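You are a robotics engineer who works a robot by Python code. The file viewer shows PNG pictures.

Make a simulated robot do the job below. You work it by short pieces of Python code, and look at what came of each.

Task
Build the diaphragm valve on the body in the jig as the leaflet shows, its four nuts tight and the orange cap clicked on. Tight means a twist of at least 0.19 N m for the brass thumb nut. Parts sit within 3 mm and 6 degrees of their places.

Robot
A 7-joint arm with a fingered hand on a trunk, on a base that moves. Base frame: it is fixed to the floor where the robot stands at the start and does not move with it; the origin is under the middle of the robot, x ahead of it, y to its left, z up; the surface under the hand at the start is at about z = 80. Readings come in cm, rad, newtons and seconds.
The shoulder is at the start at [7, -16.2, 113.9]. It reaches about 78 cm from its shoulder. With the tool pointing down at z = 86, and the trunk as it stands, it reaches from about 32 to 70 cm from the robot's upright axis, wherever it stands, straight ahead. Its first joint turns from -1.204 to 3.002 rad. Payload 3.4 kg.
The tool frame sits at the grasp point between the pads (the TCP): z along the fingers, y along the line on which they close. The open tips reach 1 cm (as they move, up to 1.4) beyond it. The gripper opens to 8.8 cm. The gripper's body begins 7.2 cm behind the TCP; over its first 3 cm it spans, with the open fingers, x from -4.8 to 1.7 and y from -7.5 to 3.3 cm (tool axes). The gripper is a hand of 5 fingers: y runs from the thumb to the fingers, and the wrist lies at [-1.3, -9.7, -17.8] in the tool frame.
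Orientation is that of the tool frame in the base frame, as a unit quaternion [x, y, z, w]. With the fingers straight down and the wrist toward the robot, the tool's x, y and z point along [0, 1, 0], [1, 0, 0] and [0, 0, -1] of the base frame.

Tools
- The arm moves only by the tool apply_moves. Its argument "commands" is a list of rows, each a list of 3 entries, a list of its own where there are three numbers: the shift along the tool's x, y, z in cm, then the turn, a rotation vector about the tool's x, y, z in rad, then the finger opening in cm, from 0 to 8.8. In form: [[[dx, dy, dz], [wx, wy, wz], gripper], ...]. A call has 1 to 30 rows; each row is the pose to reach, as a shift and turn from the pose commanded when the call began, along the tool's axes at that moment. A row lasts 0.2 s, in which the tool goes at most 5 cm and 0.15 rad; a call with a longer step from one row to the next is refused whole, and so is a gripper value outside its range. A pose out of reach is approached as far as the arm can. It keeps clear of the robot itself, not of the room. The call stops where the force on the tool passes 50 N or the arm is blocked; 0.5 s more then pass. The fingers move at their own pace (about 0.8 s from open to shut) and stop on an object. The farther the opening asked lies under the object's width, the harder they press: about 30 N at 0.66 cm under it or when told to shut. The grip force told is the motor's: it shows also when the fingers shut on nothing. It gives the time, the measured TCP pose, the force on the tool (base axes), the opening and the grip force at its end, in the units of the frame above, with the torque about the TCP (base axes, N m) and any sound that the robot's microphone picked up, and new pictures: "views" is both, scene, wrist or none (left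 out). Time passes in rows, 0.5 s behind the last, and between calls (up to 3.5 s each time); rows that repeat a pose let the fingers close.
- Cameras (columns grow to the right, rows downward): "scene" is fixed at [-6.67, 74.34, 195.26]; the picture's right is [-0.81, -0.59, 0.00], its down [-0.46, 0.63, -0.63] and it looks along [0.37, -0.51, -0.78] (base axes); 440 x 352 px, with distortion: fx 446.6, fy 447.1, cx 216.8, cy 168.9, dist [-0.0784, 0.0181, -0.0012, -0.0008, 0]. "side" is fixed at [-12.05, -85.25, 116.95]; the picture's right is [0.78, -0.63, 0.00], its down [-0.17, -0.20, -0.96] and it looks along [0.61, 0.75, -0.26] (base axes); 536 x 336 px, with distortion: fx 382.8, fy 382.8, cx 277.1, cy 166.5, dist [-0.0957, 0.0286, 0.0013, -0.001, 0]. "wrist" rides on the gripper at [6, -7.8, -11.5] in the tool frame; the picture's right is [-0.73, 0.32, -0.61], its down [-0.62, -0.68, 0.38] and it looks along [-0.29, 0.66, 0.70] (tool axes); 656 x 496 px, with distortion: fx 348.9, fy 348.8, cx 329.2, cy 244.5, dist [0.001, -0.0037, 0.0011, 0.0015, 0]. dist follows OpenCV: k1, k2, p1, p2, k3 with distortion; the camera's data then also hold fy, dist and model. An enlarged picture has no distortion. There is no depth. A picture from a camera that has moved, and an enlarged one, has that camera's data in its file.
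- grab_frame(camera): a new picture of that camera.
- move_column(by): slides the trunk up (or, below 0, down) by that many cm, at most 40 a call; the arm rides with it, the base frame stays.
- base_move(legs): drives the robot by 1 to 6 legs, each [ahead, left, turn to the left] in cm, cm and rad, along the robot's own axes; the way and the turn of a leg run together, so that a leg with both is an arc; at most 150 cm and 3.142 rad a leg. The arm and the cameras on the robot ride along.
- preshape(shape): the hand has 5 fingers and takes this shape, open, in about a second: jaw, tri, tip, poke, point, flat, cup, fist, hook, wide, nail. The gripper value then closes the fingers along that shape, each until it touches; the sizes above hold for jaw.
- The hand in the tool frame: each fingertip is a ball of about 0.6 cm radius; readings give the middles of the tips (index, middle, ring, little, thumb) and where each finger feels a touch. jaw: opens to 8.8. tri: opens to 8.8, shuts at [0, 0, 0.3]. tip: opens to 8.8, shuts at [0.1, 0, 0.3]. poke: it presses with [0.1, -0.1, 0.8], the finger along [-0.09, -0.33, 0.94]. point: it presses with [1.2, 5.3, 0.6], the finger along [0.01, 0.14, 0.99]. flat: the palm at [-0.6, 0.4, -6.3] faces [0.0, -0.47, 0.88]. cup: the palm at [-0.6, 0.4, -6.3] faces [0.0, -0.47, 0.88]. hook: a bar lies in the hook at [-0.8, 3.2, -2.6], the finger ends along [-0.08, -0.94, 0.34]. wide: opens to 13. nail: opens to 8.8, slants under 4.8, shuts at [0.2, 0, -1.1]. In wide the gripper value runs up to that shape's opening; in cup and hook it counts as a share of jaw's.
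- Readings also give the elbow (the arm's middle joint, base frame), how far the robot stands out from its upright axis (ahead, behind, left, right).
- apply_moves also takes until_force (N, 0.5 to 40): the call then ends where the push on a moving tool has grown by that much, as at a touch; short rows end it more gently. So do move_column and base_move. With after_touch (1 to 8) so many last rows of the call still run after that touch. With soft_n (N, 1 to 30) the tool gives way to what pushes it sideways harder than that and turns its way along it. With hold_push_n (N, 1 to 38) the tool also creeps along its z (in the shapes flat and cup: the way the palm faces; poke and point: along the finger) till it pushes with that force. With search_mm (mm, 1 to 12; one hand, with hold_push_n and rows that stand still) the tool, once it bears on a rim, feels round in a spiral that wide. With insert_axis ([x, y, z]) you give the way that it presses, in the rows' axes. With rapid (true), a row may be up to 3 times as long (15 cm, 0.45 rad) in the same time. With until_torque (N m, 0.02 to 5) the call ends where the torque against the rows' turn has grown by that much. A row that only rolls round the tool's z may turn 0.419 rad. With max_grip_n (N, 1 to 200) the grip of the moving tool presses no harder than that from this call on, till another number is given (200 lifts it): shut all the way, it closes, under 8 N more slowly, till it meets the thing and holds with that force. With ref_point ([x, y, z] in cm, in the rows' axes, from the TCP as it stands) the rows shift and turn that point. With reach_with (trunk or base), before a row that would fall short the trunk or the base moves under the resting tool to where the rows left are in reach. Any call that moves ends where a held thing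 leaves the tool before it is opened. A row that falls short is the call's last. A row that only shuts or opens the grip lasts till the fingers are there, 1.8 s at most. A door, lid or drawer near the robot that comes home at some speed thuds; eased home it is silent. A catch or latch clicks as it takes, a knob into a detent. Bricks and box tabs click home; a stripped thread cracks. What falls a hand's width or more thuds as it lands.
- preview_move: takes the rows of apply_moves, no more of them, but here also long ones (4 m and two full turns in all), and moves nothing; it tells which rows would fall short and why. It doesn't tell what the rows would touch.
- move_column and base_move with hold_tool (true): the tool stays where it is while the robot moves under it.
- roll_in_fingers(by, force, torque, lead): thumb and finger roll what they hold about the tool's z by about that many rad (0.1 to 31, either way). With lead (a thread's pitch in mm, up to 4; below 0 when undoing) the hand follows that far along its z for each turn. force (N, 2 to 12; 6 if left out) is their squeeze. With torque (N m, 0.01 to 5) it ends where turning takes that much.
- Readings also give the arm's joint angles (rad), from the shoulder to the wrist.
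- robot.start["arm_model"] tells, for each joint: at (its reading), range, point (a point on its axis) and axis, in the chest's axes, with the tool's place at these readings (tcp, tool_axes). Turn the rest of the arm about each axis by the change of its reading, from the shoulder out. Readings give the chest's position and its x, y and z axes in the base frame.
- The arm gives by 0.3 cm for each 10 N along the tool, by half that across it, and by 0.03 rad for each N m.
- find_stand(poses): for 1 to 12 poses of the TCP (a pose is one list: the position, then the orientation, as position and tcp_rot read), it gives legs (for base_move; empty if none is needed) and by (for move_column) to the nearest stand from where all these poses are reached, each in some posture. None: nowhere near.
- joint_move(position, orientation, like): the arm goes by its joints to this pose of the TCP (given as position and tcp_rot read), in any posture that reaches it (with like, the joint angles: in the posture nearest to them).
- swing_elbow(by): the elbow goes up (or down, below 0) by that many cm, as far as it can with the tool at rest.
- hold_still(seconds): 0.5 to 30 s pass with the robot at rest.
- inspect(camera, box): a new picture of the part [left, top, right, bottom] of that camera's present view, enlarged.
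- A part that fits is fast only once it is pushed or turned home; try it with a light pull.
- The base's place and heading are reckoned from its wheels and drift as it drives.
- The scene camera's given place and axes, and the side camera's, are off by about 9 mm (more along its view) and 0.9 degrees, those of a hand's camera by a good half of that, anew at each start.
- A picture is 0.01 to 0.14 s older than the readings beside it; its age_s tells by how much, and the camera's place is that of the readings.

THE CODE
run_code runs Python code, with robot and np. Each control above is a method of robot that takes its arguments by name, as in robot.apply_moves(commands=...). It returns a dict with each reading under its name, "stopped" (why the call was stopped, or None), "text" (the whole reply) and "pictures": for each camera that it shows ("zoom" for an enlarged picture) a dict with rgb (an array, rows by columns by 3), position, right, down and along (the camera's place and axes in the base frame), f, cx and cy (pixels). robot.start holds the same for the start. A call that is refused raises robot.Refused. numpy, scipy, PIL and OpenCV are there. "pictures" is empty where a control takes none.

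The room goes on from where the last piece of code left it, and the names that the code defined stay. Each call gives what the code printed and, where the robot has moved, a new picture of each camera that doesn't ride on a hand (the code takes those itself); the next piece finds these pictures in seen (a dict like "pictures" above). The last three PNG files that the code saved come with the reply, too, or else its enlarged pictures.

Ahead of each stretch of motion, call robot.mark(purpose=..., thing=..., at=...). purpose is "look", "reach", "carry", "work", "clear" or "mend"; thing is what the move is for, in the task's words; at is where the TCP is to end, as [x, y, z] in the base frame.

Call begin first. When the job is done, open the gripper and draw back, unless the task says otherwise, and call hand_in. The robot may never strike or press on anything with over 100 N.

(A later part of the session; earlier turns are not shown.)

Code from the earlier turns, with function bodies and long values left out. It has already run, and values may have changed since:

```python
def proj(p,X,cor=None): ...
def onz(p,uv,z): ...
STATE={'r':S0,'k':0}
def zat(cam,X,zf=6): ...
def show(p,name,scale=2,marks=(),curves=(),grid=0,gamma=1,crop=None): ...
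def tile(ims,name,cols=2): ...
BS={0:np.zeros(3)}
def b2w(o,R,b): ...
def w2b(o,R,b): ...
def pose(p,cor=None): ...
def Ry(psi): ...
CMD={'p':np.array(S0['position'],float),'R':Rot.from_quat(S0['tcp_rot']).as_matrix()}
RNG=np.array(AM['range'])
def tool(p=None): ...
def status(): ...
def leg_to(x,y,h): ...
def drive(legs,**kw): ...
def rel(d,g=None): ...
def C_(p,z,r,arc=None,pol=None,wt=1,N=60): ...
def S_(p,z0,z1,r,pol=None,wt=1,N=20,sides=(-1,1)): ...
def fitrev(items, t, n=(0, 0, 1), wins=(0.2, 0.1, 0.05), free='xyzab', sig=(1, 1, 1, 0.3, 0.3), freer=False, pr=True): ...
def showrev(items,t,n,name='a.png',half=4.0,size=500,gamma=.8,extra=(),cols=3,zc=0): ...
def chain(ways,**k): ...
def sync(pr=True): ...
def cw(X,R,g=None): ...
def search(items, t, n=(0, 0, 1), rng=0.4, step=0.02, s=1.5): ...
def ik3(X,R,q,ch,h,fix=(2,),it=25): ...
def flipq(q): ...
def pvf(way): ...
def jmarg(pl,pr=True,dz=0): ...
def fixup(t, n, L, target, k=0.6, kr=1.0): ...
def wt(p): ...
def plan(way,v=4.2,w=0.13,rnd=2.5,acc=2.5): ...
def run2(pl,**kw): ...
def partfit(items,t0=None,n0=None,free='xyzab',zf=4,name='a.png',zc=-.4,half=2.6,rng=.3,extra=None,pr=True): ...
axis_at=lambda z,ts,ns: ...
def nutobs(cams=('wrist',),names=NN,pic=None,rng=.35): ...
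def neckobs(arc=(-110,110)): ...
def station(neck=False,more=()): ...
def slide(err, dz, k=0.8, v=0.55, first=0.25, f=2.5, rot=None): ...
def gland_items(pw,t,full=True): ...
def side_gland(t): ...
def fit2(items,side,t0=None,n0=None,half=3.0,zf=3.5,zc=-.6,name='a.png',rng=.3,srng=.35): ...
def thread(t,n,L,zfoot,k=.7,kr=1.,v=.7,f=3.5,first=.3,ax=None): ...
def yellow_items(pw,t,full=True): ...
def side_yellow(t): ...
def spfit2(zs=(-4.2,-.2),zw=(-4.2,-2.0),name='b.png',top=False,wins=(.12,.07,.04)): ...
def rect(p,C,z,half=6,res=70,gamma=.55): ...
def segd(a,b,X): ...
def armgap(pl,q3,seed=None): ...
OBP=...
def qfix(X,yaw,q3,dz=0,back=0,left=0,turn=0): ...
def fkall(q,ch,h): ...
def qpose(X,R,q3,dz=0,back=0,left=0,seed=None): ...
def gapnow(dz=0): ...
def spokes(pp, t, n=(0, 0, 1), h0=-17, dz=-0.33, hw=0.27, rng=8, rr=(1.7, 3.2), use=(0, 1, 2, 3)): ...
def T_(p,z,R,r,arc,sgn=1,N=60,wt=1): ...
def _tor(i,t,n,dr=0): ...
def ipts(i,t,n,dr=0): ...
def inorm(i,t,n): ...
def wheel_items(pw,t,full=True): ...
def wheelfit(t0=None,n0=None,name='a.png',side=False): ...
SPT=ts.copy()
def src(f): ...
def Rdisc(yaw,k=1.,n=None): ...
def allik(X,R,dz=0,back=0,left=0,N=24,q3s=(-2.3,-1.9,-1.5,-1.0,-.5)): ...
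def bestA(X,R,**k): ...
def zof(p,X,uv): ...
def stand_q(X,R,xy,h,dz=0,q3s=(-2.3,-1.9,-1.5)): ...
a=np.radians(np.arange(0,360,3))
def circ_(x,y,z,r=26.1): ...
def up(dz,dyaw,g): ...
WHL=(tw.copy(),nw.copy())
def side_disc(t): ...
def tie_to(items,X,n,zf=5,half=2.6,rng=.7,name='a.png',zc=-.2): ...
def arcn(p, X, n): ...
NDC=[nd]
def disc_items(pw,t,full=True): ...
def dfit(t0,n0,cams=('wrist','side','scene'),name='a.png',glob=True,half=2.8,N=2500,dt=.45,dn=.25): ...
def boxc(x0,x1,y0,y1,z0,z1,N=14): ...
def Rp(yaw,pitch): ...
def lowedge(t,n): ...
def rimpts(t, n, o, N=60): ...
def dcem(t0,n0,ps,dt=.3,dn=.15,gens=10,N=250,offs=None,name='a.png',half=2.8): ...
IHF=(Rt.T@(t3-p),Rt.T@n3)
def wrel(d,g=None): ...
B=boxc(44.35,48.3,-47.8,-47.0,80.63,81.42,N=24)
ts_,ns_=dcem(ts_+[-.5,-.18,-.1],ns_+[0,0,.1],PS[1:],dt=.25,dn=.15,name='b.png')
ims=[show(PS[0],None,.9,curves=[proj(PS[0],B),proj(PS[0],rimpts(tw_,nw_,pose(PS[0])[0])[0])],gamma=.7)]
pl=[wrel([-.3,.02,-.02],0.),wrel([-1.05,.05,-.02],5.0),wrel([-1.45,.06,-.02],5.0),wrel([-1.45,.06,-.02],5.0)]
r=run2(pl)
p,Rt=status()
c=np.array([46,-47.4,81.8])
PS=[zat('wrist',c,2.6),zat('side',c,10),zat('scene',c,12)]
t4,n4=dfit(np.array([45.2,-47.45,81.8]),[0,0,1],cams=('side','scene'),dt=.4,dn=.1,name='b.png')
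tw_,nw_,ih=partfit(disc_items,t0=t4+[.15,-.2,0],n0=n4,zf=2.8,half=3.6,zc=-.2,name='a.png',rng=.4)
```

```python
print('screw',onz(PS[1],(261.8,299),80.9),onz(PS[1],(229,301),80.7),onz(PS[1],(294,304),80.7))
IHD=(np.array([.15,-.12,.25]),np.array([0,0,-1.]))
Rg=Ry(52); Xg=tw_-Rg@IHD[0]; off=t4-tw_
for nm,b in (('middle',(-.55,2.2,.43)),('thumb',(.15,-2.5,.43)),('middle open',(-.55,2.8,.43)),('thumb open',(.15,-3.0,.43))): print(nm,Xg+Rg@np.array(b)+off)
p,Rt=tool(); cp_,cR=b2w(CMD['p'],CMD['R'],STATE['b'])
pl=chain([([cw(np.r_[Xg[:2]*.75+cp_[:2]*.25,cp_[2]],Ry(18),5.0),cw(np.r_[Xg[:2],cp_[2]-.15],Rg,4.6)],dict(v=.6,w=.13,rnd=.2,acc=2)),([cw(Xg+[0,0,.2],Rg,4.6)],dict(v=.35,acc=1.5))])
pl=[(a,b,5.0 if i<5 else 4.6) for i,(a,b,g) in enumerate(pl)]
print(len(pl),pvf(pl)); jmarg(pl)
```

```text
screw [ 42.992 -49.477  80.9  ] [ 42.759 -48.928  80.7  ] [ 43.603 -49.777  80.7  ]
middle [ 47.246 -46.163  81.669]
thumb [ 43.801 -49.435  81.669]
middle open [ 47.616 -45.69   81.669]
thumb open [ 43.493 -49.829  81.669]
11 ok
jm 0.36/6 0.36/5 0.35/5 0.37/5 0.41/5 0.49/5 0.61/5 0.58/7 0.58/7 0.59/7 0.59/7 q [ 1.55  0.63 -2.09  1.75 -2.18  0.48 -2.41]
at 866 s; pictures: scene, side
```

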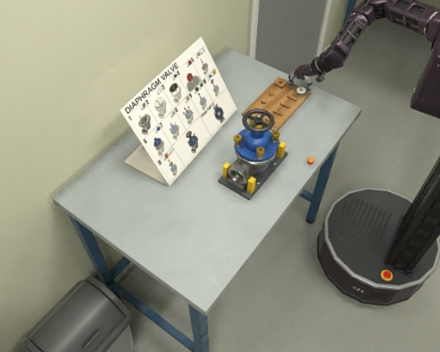

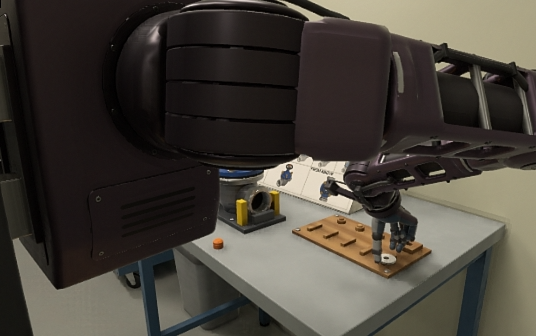

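```python
Rg=Ry(54); Xg=tw_-Rg@IHD[0]
pl=chain([([cw(np.r_[Xg[:2]*.75+cp_[:2]*.25,cp_[2]],Ry(18),5.0),cw(np.r_[Xg[:2],cp_[2]-.15],Rg,4.6)],dict(v=.6,w=.13,rnd=.2,acc=2)),([cw(Xg+[0,0,.1],Rg,4.6)],dict(v=.3,acc=1.5))])
pl=[(a,b,5.0 if i<5 else 4.6) for i,(a,b,g) in enumerate(pl)]
robot.mark(purpose='reach',thing='white disc',at=[float(v) for v in np.round(pl[-1][0],1)])
r=run2(pl); p,Rt=status()
tw_,nw_,ih=partfit(disc_items,t0=tw_,n0=nw_,zf=2.8,half=3.8,zc=-.2,name='a.png',rng=.4); print('d',ih[0]-IHD[0])
t4,n4=dfit(t4,n4,cams=('side','scene'),glob=False,name='b.png',half=3.6)
```

```text
t 868.7 stop None pos [44.71, -48.51, 82.25] dcmd [0.    0.058 0.02 ] drot(mrad) [-2.5 -1.3  0. ] F [0.4, -0.1, 0.7] M [-0.01, 0.0, -0.02] g 4.6 0.1
  q [1.621, 0.581, -2.224, 1.738, -2.197, 0.386, -2.351] tips [[0.71, 2.89, 0.29], [-0.7, 2.9, 0.29], [-2.2, -0.65, -4.64], [-3.07, -0.72, -5.13], [0.04, -2.96, 0.27]] {"joints allow a turn about the tool's z of": [2.618, -0.175]}
true [ 45.555 -47.644  82.183] true-cmd [ 0.088  0.056 -0.047] rot [-4.4 -1.1  0.8] true-read [ 0.088 -0.003 -0.067]
rev [ 45.311 -47.661  81.829] tilt deg [ 0.24 -0.02] wrc60/60:0.04 wrc59/60:0.07 wrc48/60:0.06 
in hand [ 0.188 -0.156  0.353] [-0.007 -0.001 -1.   ]
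d [ 0.038 -0.036  0.103]
rev [ 45.265 -47.561  81.846] tilt deg [ 0.05 -0.25] sic23/30:0.20 sic25/40:0.46 sic25/40:0.13 scc30/30:0.16 scc40/40:0.14 scc40/40:0.09 
n [ 0.001 -0.004  1.   ] tilt 0.3 to -80 in hand [ 0.285 -0.102  0.336] [-0.007 -0.006 -1.   ]
at 869 s; pictures: scene, side, a.png, b.png
```

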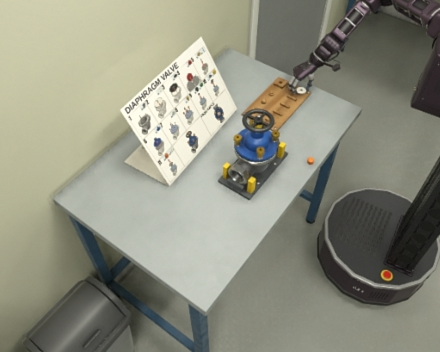

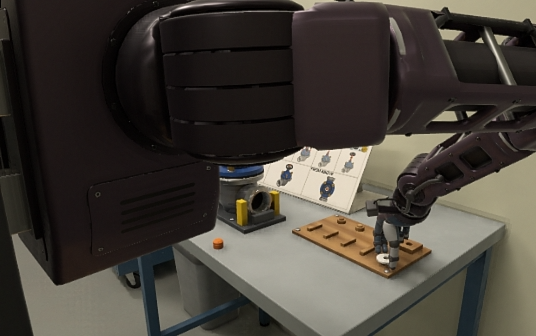

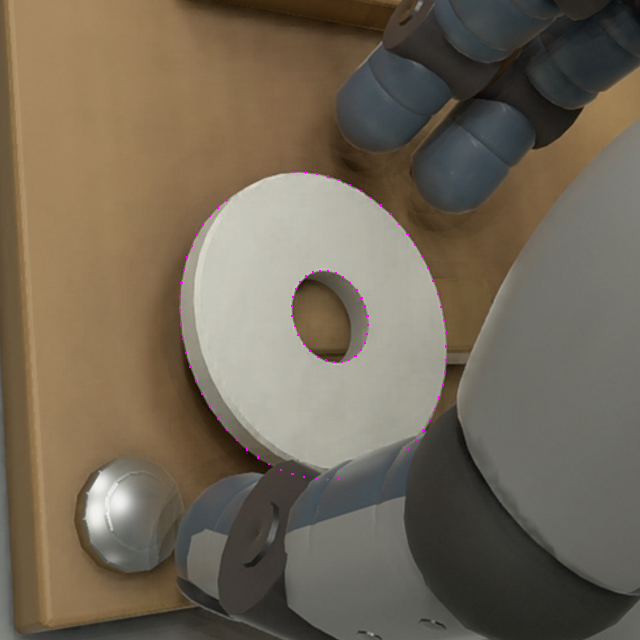

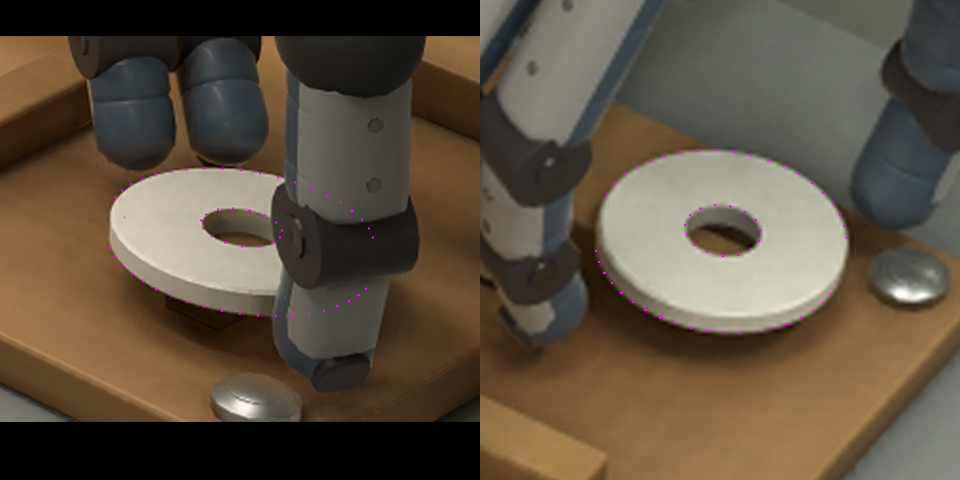

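```python
r=run2([rel([.01,0,.12],4.15),rel([.02,0,.2],4.15)]); p,Rt=status()
tw_,nw_,ih=partfit(disc_items,t0=tw_,n0=nw_,zf=2.8,half=3.8,zc=-.2,name='a.png',rng=.2)
```

```text
t 869.6 stop None pos [44.61, -48.41, 82.04] dcmd [-0.084  0.146  0.01 ] drot(mrad) [-2.5 -1.3  0. ] F [-0.5, 0.2, -0.8] M [0.01, 0.0, 0.0] g 4.08 0.0
  q [1.611, 0.581, -2.217, 1.738, -2.21, 0.391, -2.344] tips [[0.81, 2.66, 0.28], [-0.65, 2.55, 0.33], [-2.05, -0.62, -4.74], [-3.06, -0.74, -5.22], [-0.01, -2.67, 0.25]] {"joints allow a turn about the tool's z of": [2.618, -0.175]}
true [ 45.528 -47.669  81.943] true-cmd [ 0.077  0.018 -0.087] rot [-3.8 -3.   0.6] true-read [ 0.163 -0.127 -0.097]
rev [ 45.438 -47.624  81.838] tilt deg [ 0.12 -0.08] wrc60/60:0.04 wrc52/60:0.04 wrc48/60:0.05 
in hand [ 0.1   -0.017  0.104] [-0.007 -0.001 -1.   ]
at 870 s; pictures: scene, side, a.png
```

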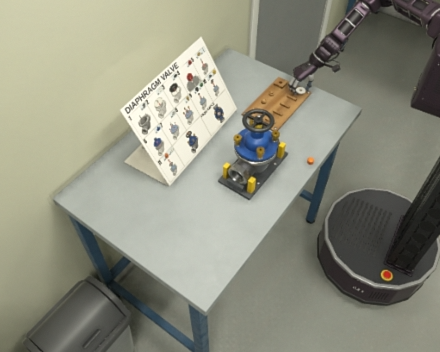

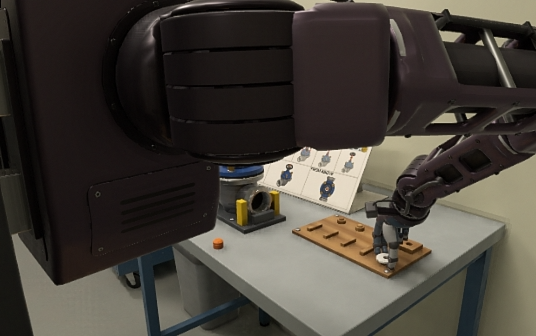

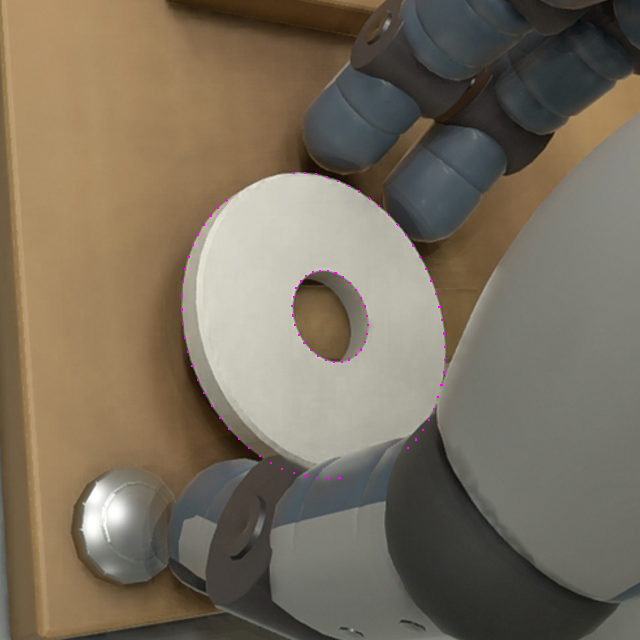

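```python
c=rel([0,0,-.03],0.); r=run2([c,c],max_grip_n=5); p,Rt=status()
tw_,nw_,ih=partfit(disc_items,t0=tw_,n0=nw_,zf=2.8,half=3.8,zc=-.2,name='a.png',rng=.3)
t4,n4=dfit(t4,n4,cams=('side','scene'),glob=False,name='b.png',half=3.6)
```

```text
t 871.2 stop None pos [44.71, -48.5, 82.08] dcmd [0.016 0.056 0.02 ] drot(mrad) [-2.5 -1.3  0. ] F [0.5, 1.0, 0.3] M [0.03, 0.03, 0.0] g 2.81 4.8
  q [1.613, 0.585, -2.217, 1.742, -2.211, 0.391, -2.344] tips [[0.71, 1.96, 0.31], [-0.66, 1.98, 0.38], [-2.1, -0.57, -5.11], [-3.04, -0.66, -5.56], [0.04, -2.13, 0.26]] {'touch': [[0.46, 1.6, 0.27], [-0.61, 1.68, 0.23], None, None, [-0.13, -1.67, 0.33]], "joints allow a turn about the tool's z of": [2.618, -0.175]}
true [ 45.415 -47.627  81.994] true-cmd [-0.036  0.061 -0.066] rot [-2.9 -2.9  0.9] true-read [-0.052  0.004 -0.086]
rev [ 45.419 -47.63   81.874] tilt deg [-0.35  1.03] wrc60/60:0.04 wrc35/60:0.09 wrc43/60:0.08 
in hand [-0.004 -0.     0.12 ] [ 0.012  0.01  -1.   ]
rev [ 45.383 -47.541  81.871] tilt deg [-0.1  0.7] sic17/30:0.26 sic17/40:0.30 sic26/40:0.13 scc30/30:0.12 scc26/40:0.09 scc32/40:0.16 
n [-0.002  0.012  1.   ] tilt 0.7 to 98 in hand [0.077 0.051 0.123] [ 0.005  0.008 -1.   ]
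at 871 s; pictures: scene, side, a.png, b.png
```

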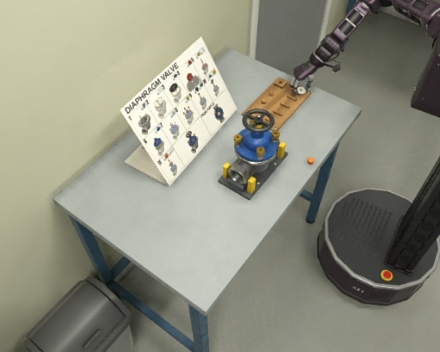

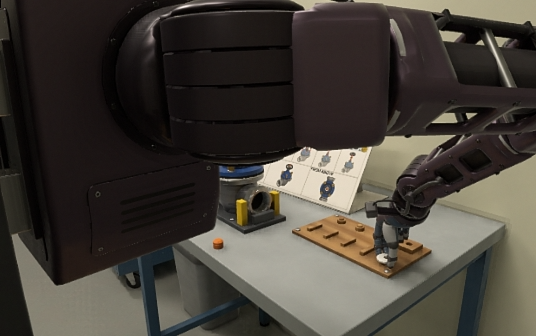

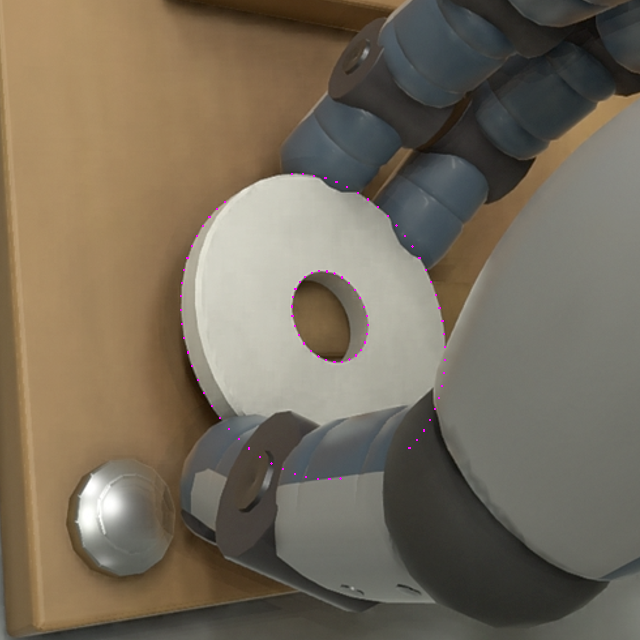

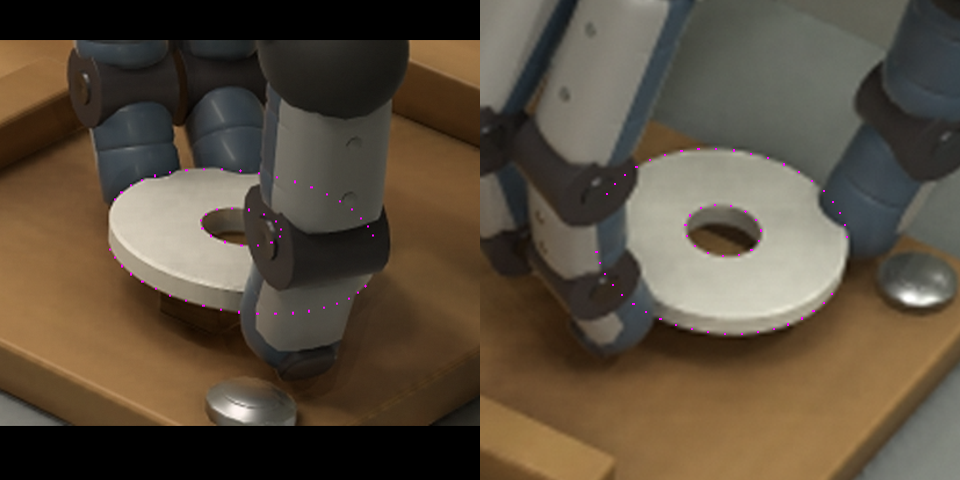

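```python
IH=ih; CAP=np.array([25.545,-19.88,81.65])
def mq(X,R,xy,h,dz=0,q3s=(-2.3,-1.9,-1.5)):
    ch=np.array([xy[0],xy[1],STATE['r']['chest position'][2]+dz]); p_,R_,_=cw(X,R); out=[]
    for q3 in q3s:
        q,e,m,el=ik3(p_,R_,np.array([1.6,.9,q3,1.6,-1.9,.8,-2.2]),ch,h,it=40)
        if q[5]<0: q=flipq(q); m=np.minimum(q-RNG[:,0],RNG[:,1]-q)
        m=m.copy(); m[2]=9; out.append('  --  ' if e>.05 else '%5.2f/%d'%(m.min(),m.argmin()+1))
    return ' '.join(out)
print(STATE['r']['chest position'])
for xy,h in (((-14,-7.2),.1),((-14,-11),.1),((-17,-11),.1),((-20,-11),.1),((-17,-7),.1),((-20,-15),.1)):
    print(xy,'ax45',mq(np.r_[SPT[:2],103.4],Ry(45),xy,h),'| ax25',mq(np.r_[SPT[:2],105],Ry(25),xy,h),'| cap30',mq(CAP,Ry(30),xy,h),'| cap45',mq(CAP,Ry(45),xy,h),'| cap60',mq(CAP,Ry(60),xy,h))
```

```text
[-6.09, -48.6, 115.8]
(-14, -7.2) ax45  0.35/7  0.38/7  0.32/6 | ax25  0.64/4  0.40/6  0.13/6 | cap30 -0.03/5  0.08/5  0.15/5 | cap45  0.15/5  0.27/4  0.27/4 | cap60  0.26/7  0.05/7 -0.07/7
(-14, -11) ax45  0.44/7  0.47/7  0.31/6 | ax25  0.69/1  0.39/6  0.11/6 | cap30 -0.05/5  0.06/5  0.12/5 | cap45  0.06/5  0.23/5  0.25/4 | cap60  0.33/4  0.28/7  0.10/7
(-17, -11) ax45  0.25/7  0.33/7  0.30/7 | ax25  0.74/1  0.43/6  0.15/6 | cap30  0.03/5  0.14/5  0.21/5 | cap45  0.15/5  0.34/5  0.35/4 | cap60  0.44/4  0.16/7 -0.00/7
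(-20, -11) ax45  0.05/7  0.18/7  0.18/7 | ax25  0.72/2  0.46/6  0.19/6 | cap30  0.10/5  0.23/5  0.29/5 | cap45  0.26/5  0.45/5  0.40/7 | cap60  0.27/7  0.02/7 -0.12/7
(-17, -7) ax45  0.17/7  0.24/7  0.23/7 | ax25  0.73/1  0.43/6  0.17/6 | cap30  0.06/5  0.18/5  0.25/5 | cap45  0.27/5  0.37/4  0.36/7 | cap60  0.09/7 -0.09/7 -0.09/7
(-20, -15) ax45  0.10/7  0.23/7  0.22/7 | ax25  0.60/2  0.45/6  0.18/6 | cap30  0.10/5  0.21/5  0.25/5 | cap45  0.19/5  0.38/5  0.46/5 | cap60  0.53/5  0.22/7  0.04/7
at 871 s; pictures: none, as the robot has not moved
```

```python
STAND9=(-16.,-11.,.097); r0=STATE['r']['robot x, y, heading']; dB=np.array([STAND9[0]-r0[0],STAND9[1]-r0[1],0])
pf,Rf=w2b(np.r_[SPT[:2],107.4],Ry(45),7); pf=pf-dB
p0,R0=CMD['p'].copy(),CMD['R'].copy()
pl=plan([(p0+[0,0,5],R0,0.),(pf,Rf,0.)],v=3.0,w=.1,rnd=3,acc=4); print(len(pl),pvf(pl),pf); jmarg(pl)
robot.mark(purpose='carry',thing='white disc',at=[float(v) for v in np.round(w2b(np.r_[SPT[:2],103.4],Ry(45),7)[0],1)])
r=run2(pl); p,Rt=status()
t_,n_,ih=partfit(disc_items,zf=2.8,half=3.4,zc=-.2,name='a.png',rng=.2)
```

```text
12 ok [ 48.996 -44.276 107.4  ]
jm 0.63/7 0.60/7 0.56/7 0.53/7 0.51/7 0.47/7 0.43/7 0.38/7 0.35/7 0.34/7 0.34/7 0.33/7 q [ 1.93  0.54 -1.78  1.63 -1.54  0.95 -2.67]
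t 874.0 stop None pos [48.98, -44.19, 107.45] dcmd [-0.016  0.086  0.05 ] drot(mrad) [0.8 1.8 3.2] F [0.7, -0.3, -0.1] M [0.02, 0.0, 0.02] g 2.85 5.1
  q [2.1, 0.49, -2.023, 1.627, -1.375, 0.777, -2.7] tips [[0.77, 2.13, 0.32], [-0.66, 1.98, 0.38], [-2.1, -0.5, -5.39], [-3.08, -0.47, -5.85], [0.04, -2.13, 0.26]] {'touch': [[0.49, 1.59, 0.35], [-0.54, 1.6, 0.27], None, None, [-0.12, -1.69, 0.36]], "joints allow a turn about the tool's z of": [1.745, -0.175]}
true [ 49.914 -43.439 107.288] true-cmd [ 0.207 -0.079 -0.112] rot [0.5 0.7 0.4] true-read [ 0.224 -0.164 -0.162]
rev [ 49.936 -43.478 107.185] tilt deg [ 0.91 -0.15] wrc59/60:0.06 wrc32/60:0.13 wrc38/60:0.09 
in hand [-0.043 -0.011  0.104] [-0.012  0.009 -1.   ]
at 874 s; pictures: scene, side, a.png
```

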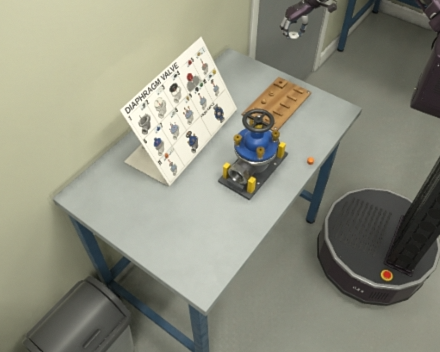

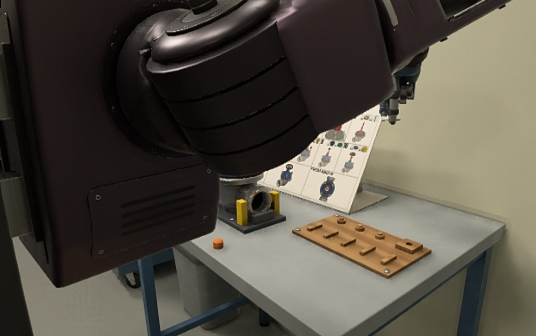

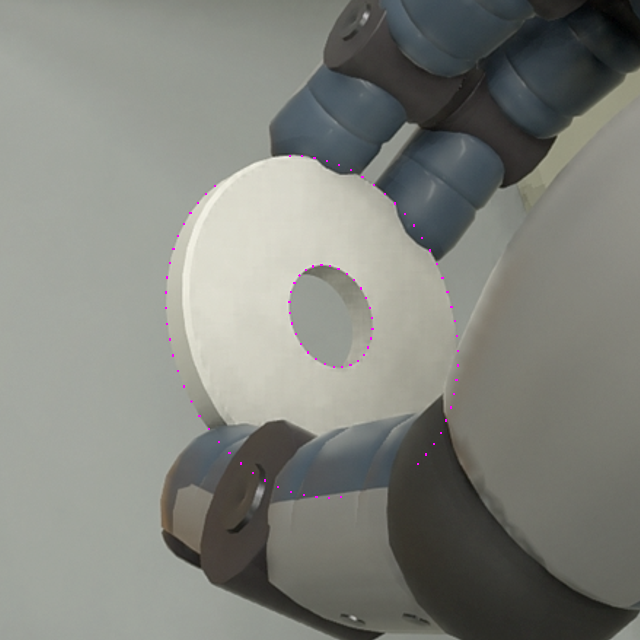

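```python
IH=ih
leg=leg_to(STAND9[0]-.3,STAND9[1]+.3,STAND9[2]); print(leg)
r=drive([leg]); BS[STATE['b']]=BS[7].copy()
p,Rt=status()
t4,n4=dfit(p+Rt@IH[0],Rt@IH[1],cams=('side','scene'),dt=.7,dn=.04,name='b.png',half=4.5)
t_,n_,ih=partfit(disc_items,zf=1.8,half=7,zc=-2,name='a.png',rng=.2); print('fixed-wrist',t4-t_)
```

```text
[-6.3923692135393635, 38.490022289390716, 0.0]
t 876.8 stop None pos [38.95, -7.15, 107.42] dcmd [-0.1   0.13 -0.15] drot(mrad) [0.  0.  2.4] F [0.6, -0.4, -0.3] M [-0.01, -0.01, 0.02] g 2.85 5.1
  q [2.1, 0.492, -2.023, 1.628, -1.377, 0.778, -2.7] tips [[0.77, 2.13, 0.32], [-0.66, 1.98, 0.38], [-2.1, -0.5, -5.39], [-3.08, -0.47, -5.85], [0.04, -2.13, 0.26]] {'touch': [[0.41, 1.6, 0.3], [-0.62, 1.54, 0.33], None, None, [-0.03, -1.7, 0.27]]}
[-16.33, -10.97, 0.087] [-16.27, -10.97, 115.62] [18.49, -36.32, 128.98]
true [ 39.399  -6.729 107.359] true-cmd [-0.009  0.08  -0.211] rot [1.  1.7 0.2] true-read [ 0.092 -0.049 -0.061]
rev [ 39.21   -6.398 107.149] tilt deg [ 0.4  -0.71] sic8/30:0.33 sic13/40:0.50 sic11/40:0.37 scc30/30:0.08 scc34/40:0.14 scc32/40:0.08 
n [ 0.007 -0.012  1.   ] tilt 0.8 to -61 in hand [0.368 0.097 0.21 ] [-0.012 -0.004 -1.   ]
rev [ 39.388  -6.774 107.298] tilt deg [ 1.4  -0.27] wrc58/60:0.07 wrc31/60:0.09 wrc41/60:0.15 
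in hand [-0.024 -0.039  0.061] [-0.019  0.014 -1.   ]
fixed-wrist [-0.177  0.375 -0.148]
at 877 s; pictures: scene, side, b.png, a.png
```

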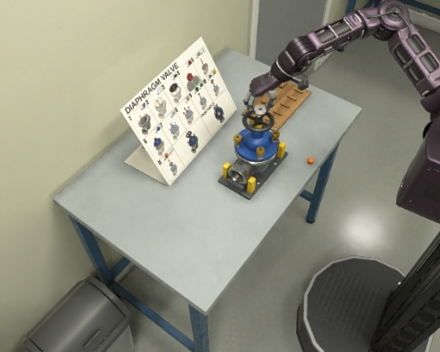

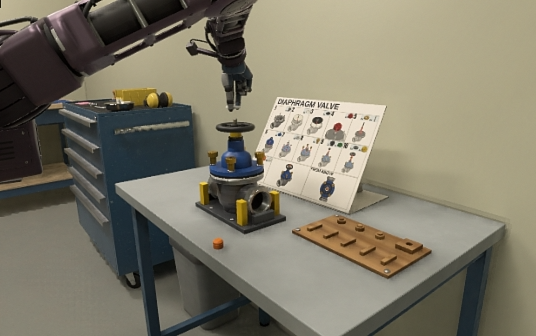

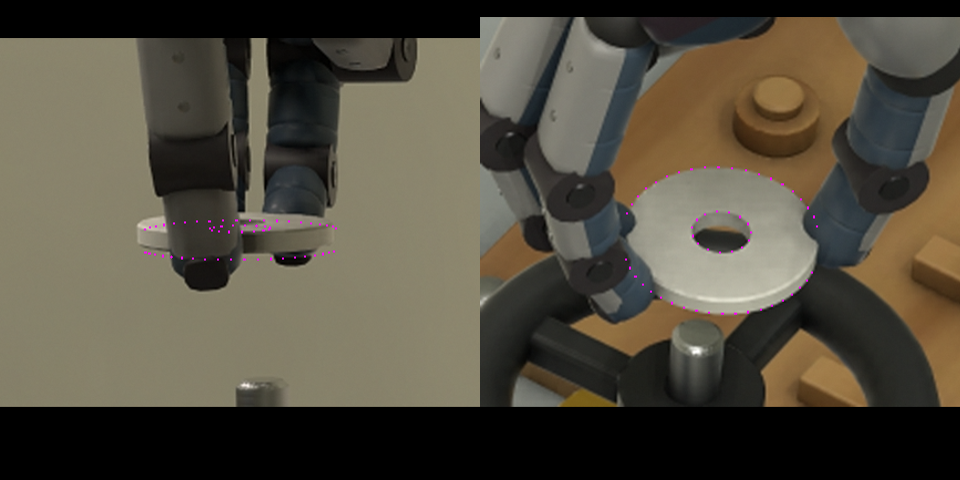

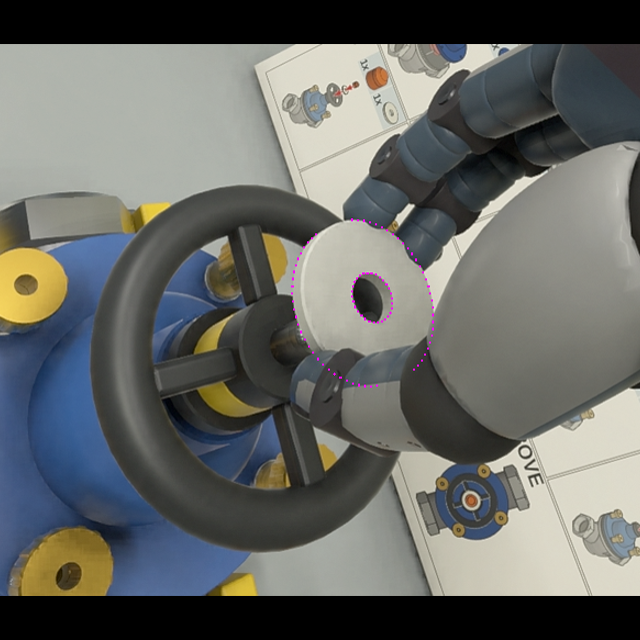

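```python
def rim_items(pw,t,full=True): return [T_(pw,-.68,4.1,.685,[(-110,70)],N=90),T_(pw,-.68,4.1,.652,[(-100,60)],sgn=-1,N=60,wt=.7)]+([C_(pw,-.06,1.405,arc=[(-70,25)],N=30,wt=.7)] if full else [])
d=tie_to(rim_items,WHL[0],WHL[1],zf=1.8,half=5.6,zc=-.6); print('shift',d)
BS[STATE['b']][:2]+=d[:2]
p,Rt=station()
t_,n_,ih=partfit(disc_items,zf=2.8,half=3.4,zc=-.2,name='b.png',rng=.2)
def side_rim(t):
    ps=zat('side',t-[0,0,.2],12); return [S_(ps,-.33,-.07,1.795,N=10),C_(ps,-.04,1.795,arc=[(95,150),(240,265)],N=30),C_(ps,-.36,1.795,arc=[(-85,-50),(15,85)],N=30)]
pc_=zat('scene',t_,14); it=disc_items(zat('wrist',t_,2.8),t_)+side_rim(t_)+[C_(pc_,0,.547,N=30),C_(pc_,-.04,1.795,arc=[(120,240)],N=30),C_(pc_,-.36,1.795,arc=[(-50,60)],N=30)]
t5,n5=fitrev(it,t_,n_,wins=(.15,.08,.04)); showrev(it,t5,n5,'b.png',half=3,size=480); print('off axis',t5-SPT, 'in hand',Rt.T@(t5-p))
```

```text
rev [ 39.823  -6.927 102.896] tilt deg [ 1.02 -0.1 ] wrt88/90:0.15 wrt48/60:0.32 wrc24/30:0.41 
shift [-0.258  0.472  0.   ]
wr nutMP 80 [0.031 0.032]  | wr nutPP 12 [ 0.027 -0.044] REJ | wr nutPM 18 [0.092 0.181] REJ | wr nutMM 80 [-0.049  0.026]  | 

station [ 0.     0.     0.    -0.     0.01  -0.015]
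true [ 39.153  -6.252 107.344] true-cmd [-0.011  0.091 -0.226] rot [1.  1.8 0.4] true-read [ 0.092 -0.037 -0.076]
rev [ 39.155  -6.296 107.268] tilt deg [ 1.26 -0.34] wrc58/60:0.06 wrc33/60:0.07 wrc40/60:0.10 
in hand [-0.032 -0.03   0.076] [-0.018  0.011 -1.   ]
rev [ 39.156  -6.297 107.264] tilt deg [ 1.13 -0.56] wrc59/60:0.05 wrc31/60:0.13 wrc39/60:0.07 sis18/20:0.64 sic12/29:0.60 sic25/30:0.57 scc30/30:0.11 scc29/30:0.18 scc27/30:0.21 
off axis [-0.404  0.117  2.914] in hand [-0.034 -0.029  0.079]
at 877 s; pictures: a.png, b.png
```

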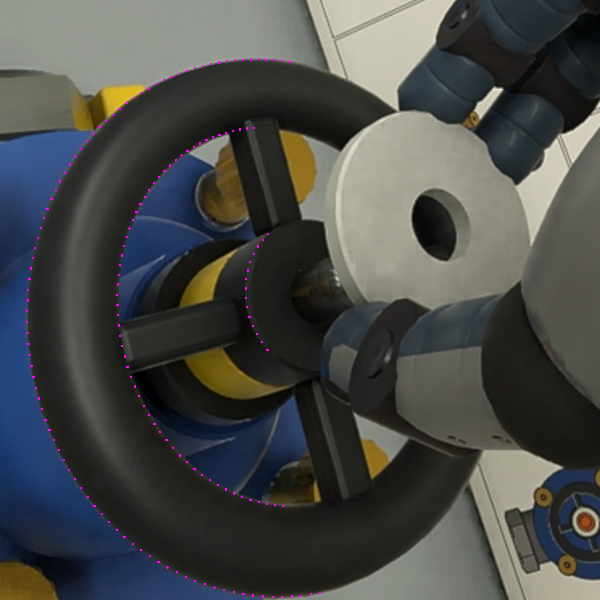

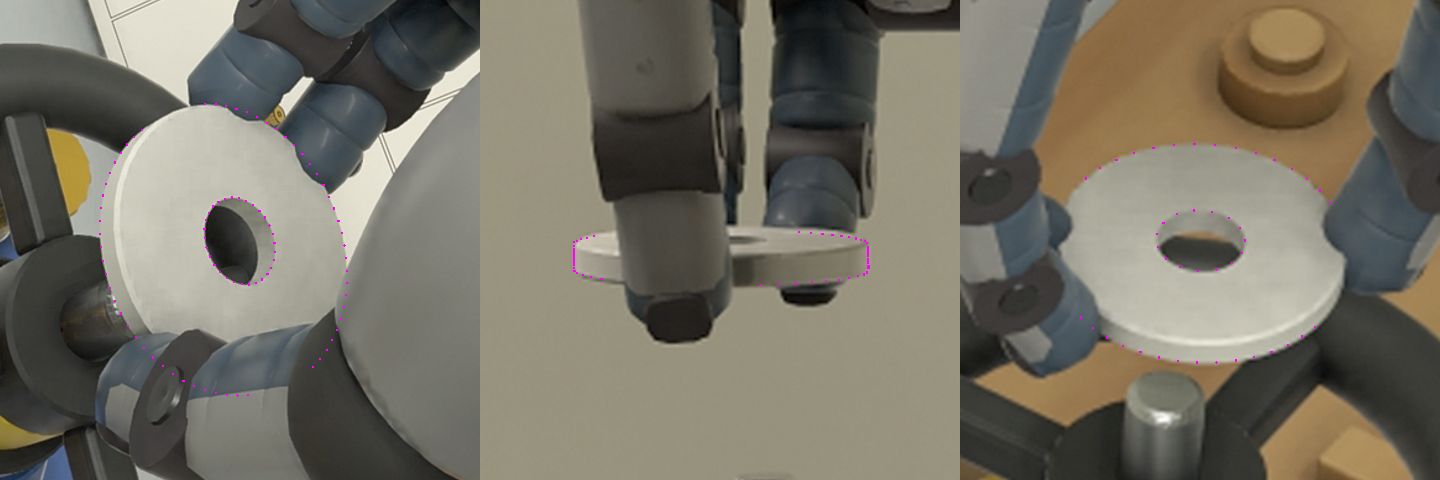

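```python
def tipfit(name='a.png',cams=('side','scene')):
    it=[]
    for c_ in cams:
        p_=zat(c_,SPT-[0,0,.5],14 if c_!='wrist' else 4); it+=[S_(p_,-1.3,-.25,.495,N=20),C_(p_,0,.323,N=24,arc=[(100,260)])]
    t,n=fitrev(it,SPT,(0,0,1),wins=(.12,.06,.04),free='xyz'); showrev(it,t,n,name,half=1.8,size=480,zc=-.5); print(t-SPT); return t
tp=tipfit()
AX=np.r_[(tp[:2]+SPT[:2])/2,SPT[2]]; print(AX)
sync(); IH=(Rt.T@(t5-p),Rt.T@n5)
c=fixup(t5,n5,.4,np.r_[AX[:2],SPT[2]+.35],k=.6,kr=.8)
mid=(CMD['p']+(c[0]-CMD['p'])*[.95,.95,.45],c[1],0.)
pl=plan([mid,c],v=.7,acc=2,rnd=.4); r=run2(pl,until_force=4); p,Rt=station()
def dfit3(t,n,name='b.png'):
    pc_=zat('scene',t,14); pw=zat('wrist',t,2.8); it=disc_items(pw,t,False); t=search(it,t,n,rng=.25)
    it=disc_items(pw,t)+side_rim(t)+[C_(pc_,0,.547,N=30),C_(pc_,-.04,1.795,arc=[(120,240)],N=30),C_(pc_,-.36,1.795,arc=[(-50,60)],N=30)]
    t,n=fitrev(it,t,n,wins=(.15,.08,.04)); showrev(it,t,n,name,half=3,size=480); p,Rt=tool(); print('off axis',t-AX,'in hand',Rt.T@(t-p)); return t,n
t5,n5=dfit3(p+Rt@IH[0],Rt@IH[1])
```

```text
rev [ 39.526  -6.479 104.362] tilt deg [0. 0.] sis31/40:0.12 sic22/24:0.09 scs40/40:0.24 scc16/24:0.19 
[-0.034 -0.066  0.012]
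[ 39.543  -6.446 104.35 ]
sync [-0.05   0.037 -0.143] [0.4 0.1 1. ] 0.018 16
t 878.2 stop None pos [39.41, -7.32, 105.12] dcmd [ 0.009  0.059 -0.109] drot(mrad) [ 5.7  5.6 -2.2] F [-0.7, -0.2, 0.2] M [0.02, -0.01, 0.04] g 2.85 5.1
  q [2.066, 0.49, -2.051, 1.644, -1.447, 0.73, -2.66] tips [[0.77, 2.13, 0.32], [-0.66, 1.98, 0.38], [-2.1, -0.5, -5.39], [-3.08, -0.47, -5.85], [0.04, -2.13, 0.26]] {'touch': [[0.5, 1.66, 0.34], [-0.65, 1.58, 0.35], None, None, [-0.12, -1.72, 0.32]], "joints allow a turn about the tool's z of": [1.92, -0.175]}
wr nutMP 80 [-0.037  0.026]  | wr nutPP 10 [0.228 0.361] REJ | wr nutPM 13 [-0.241  0.294] REJ | wr nutMM 80 [-0.027  0.007]  | 

station [ 0.    -0.    -0.     0.02  -0.006 -0.04 ]
true [ 39.537  -6.389 105.071] true-cmd [-0.001  0.055 -0.157] rot [ 3.1  4.4 -0.2] true-read [-0.009 -0.004 -0.049]
rev [ 39.547  -6.44  104.992] tilt deg [ 0.31 -0.27] wrc60/60:0.14 wrc32/60:0.14 wrc37/60:0.19 sis20/20:0.42 sic12/29:0.61 sic12/30:0.65 scc30/30:0.26 scc29/30:0.39 scc27/30:0.29 
off axis [0.004 0.006 0.642] in hand [-0.042 -0.029  0.079]
at 878 s; pictures: scene, side, a.png, b.png
```

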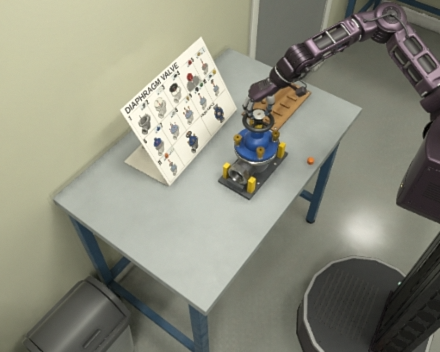

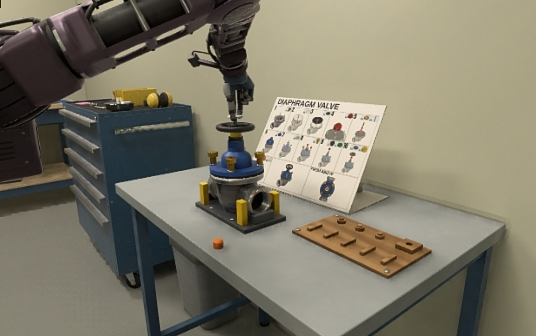

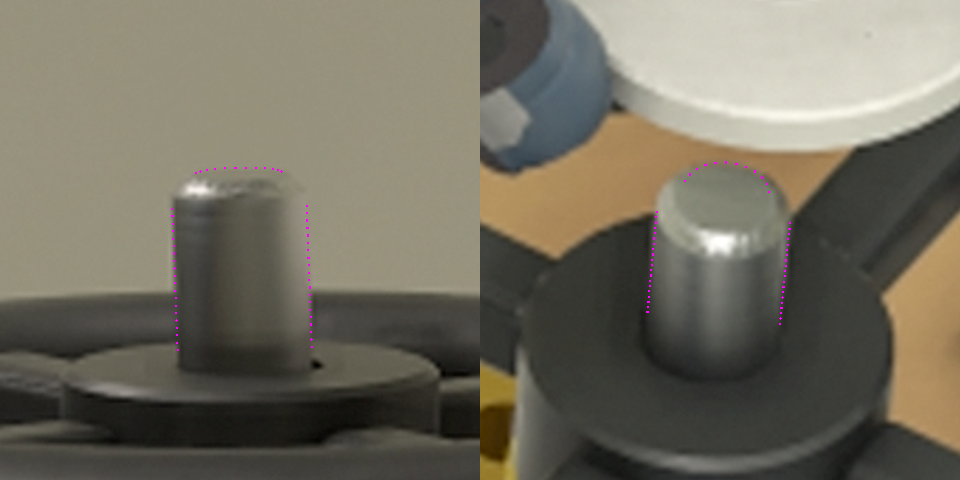

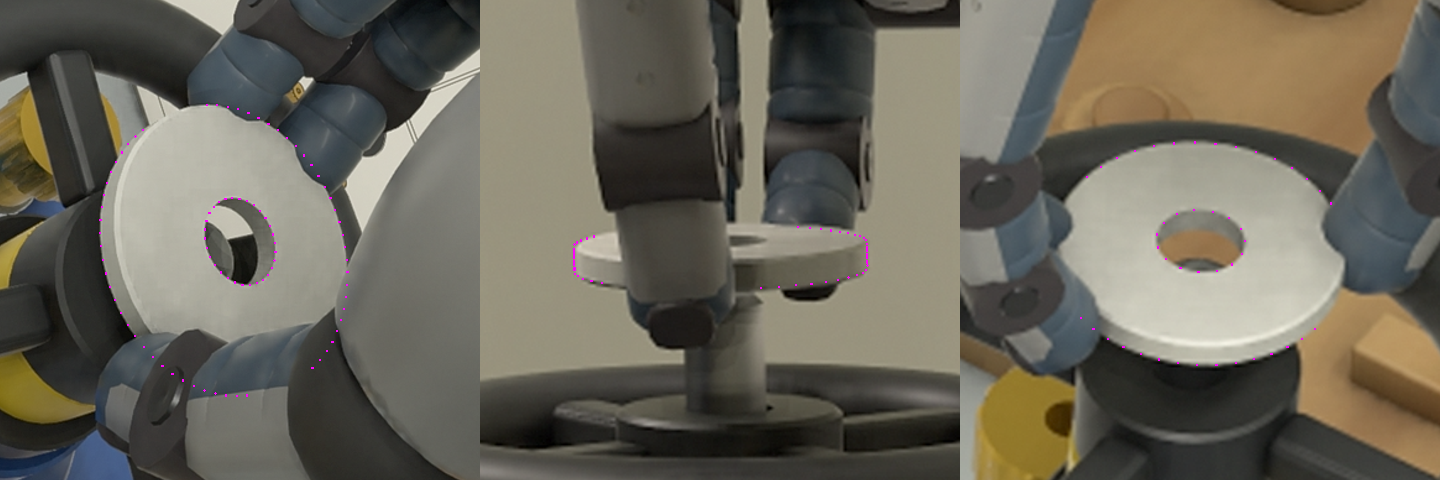

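```python
pl=[wrel([0,0,-z]) for z in (.15,.35,.6,.9,1.2,1.45,1.6,1.68)]
r=run2(pl,until_force=3.5); p,Rt=station()
t5,n5=dfit3(p+Rt@IH[0],Rt@IH[1])
```

```text
t 880.1 stop None pos [39.46, -7.37, 103.57] dcmd [0.059 0.009 0.021] drot(mrad) [ 0.7 -0.9 -0.4] F [0.6, 0.2, -0.3] M [-0.01, 0.02, 0.01] g 2.85 5.2
  q [2.046, 0.487, -2.072, 1.66, -1.499, 0.702, -2.623] tips [[0.77, 2.13, 0.32], [-0.66, 1.98, 0.38], [-2.1, -0.5, -5.39], [-3.08, -0.47, -5.85], [0.04, -2.13, 0.26]] {'touch': [[0.55, 1.63, 0.33], [-0.6, 1.61, 0.21], None, None, [-0.13, -1.68, 0.25]], "joints allow a turn about the tool's z of": [1.92, -0.175]}
wr nutMP 80 [ 0.02  -0.041]  | wr nutPP 23 [ 0.053 -0.027] REJ | wr nutPM 22 [ 0.053 -0.046] REJ | wr nutMM 80 [ 0.031 -0.079]  | 

station [ 0.     0.    -0.    -0.001  0.041 -0.074]
true [ 39.547  -6.401 103.447] true-cmd [ 0.011  0.022 -0.102] rot [-1.4 -0.2  1.1] true-read [-0.049  0.012 -0.123]
rev [ 39.569  -6.449 103.35 ] tilt deg [ 0.01 -0.03] wrc43/60:0.18 wrc34/60:0.15 wrc39/60:0.05 sis10/20:0.56 sic16/29:0.50 sic30/30:0.36 scc20/30:0.09 scc30/30:0.11 scc27/30:0.12 
off axis [ 0.025 -0.003 -1.   ] in hand [-0.047 -0.019  0.098]
at 880 s; pictures: scene, side, b.png
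```

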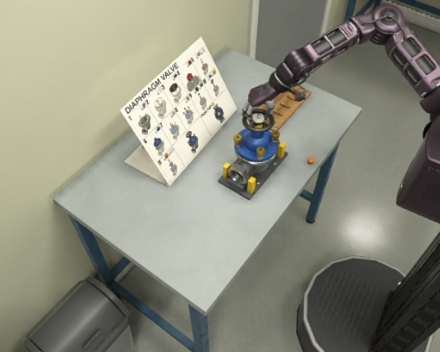

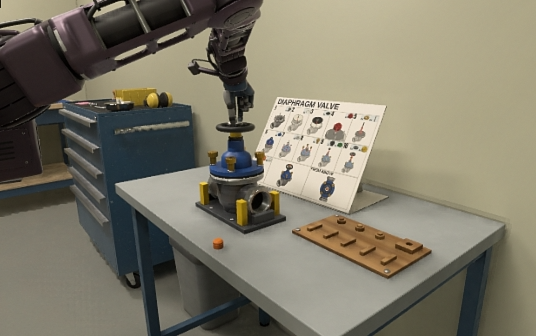

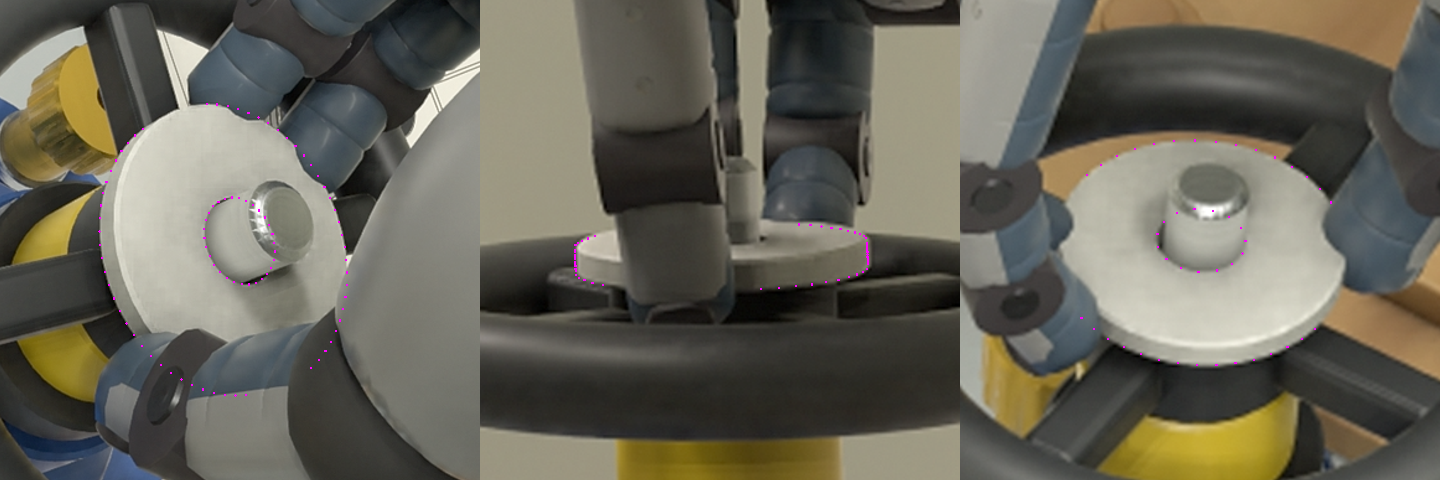

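```python
cS=zat('side',CAP-[0,0,.9],24); cC=zat('scene',CAP-[0,0,.9],24)
def cap_fixed(p_):
    return [C_(p_,0,.70,N=30,arc=[(120,240)]),S_(p_,-1.65,-.6,1.09,N=20),C_(p_,-.80,1.09,arc=[(-70,70)],N=30,wt=.5)]
it=cap_fixed(cS)+cap_fixed(cC)
tc,nc=fitrev(it,CAP,(0,0,1),wins=(.1,.05),free='xyz')
def prof(p_,t,Z):
    return [proj(p_,t+np.c_[r_*np.cos(a),r_*np.sin(a),np.full(len(a),z_)]) for z_,r_ in Z]
Z=[(0,.70),(-.47,1.09),(-.8,1.09),(-1.77,1.07)]
ims=[show(p_,None,k,curves=prof(p_,tc,Z),gamma=.9) for p_,k in ((cS,1.4),(cC,1.6))]
tile(ims,'a.png',2); print(tc)
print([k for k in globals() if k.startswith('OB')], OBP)
```

```text
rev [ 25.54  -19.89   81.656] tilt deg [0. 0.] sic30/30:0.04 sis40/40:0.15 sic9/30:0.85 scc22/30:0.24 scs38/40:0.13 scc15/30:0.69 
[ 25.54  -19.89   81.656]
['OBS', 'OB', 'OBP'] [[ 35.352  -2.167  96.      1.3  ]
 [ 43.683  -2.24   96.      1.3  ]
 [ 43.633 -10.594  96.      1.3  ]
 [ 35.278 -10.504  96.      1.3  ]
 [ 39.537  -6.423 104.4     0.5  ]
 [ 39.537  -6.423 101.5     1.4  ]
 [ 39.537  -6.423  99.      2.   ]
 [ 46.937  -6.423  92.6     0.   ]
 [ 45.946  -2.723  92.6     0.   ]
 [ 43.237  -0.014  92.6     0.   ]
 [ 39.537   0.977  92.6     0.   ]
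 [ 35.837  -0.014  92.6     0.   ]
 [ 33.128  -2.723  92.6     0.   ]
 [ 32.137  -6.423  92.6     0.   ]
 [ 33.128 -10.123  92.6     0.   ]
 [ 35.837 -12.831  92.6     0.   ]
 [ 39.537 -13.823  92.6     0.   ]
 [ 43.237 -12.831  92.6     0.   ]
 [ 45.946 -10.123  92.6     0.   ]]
at 880 s; pictures: a.png
```

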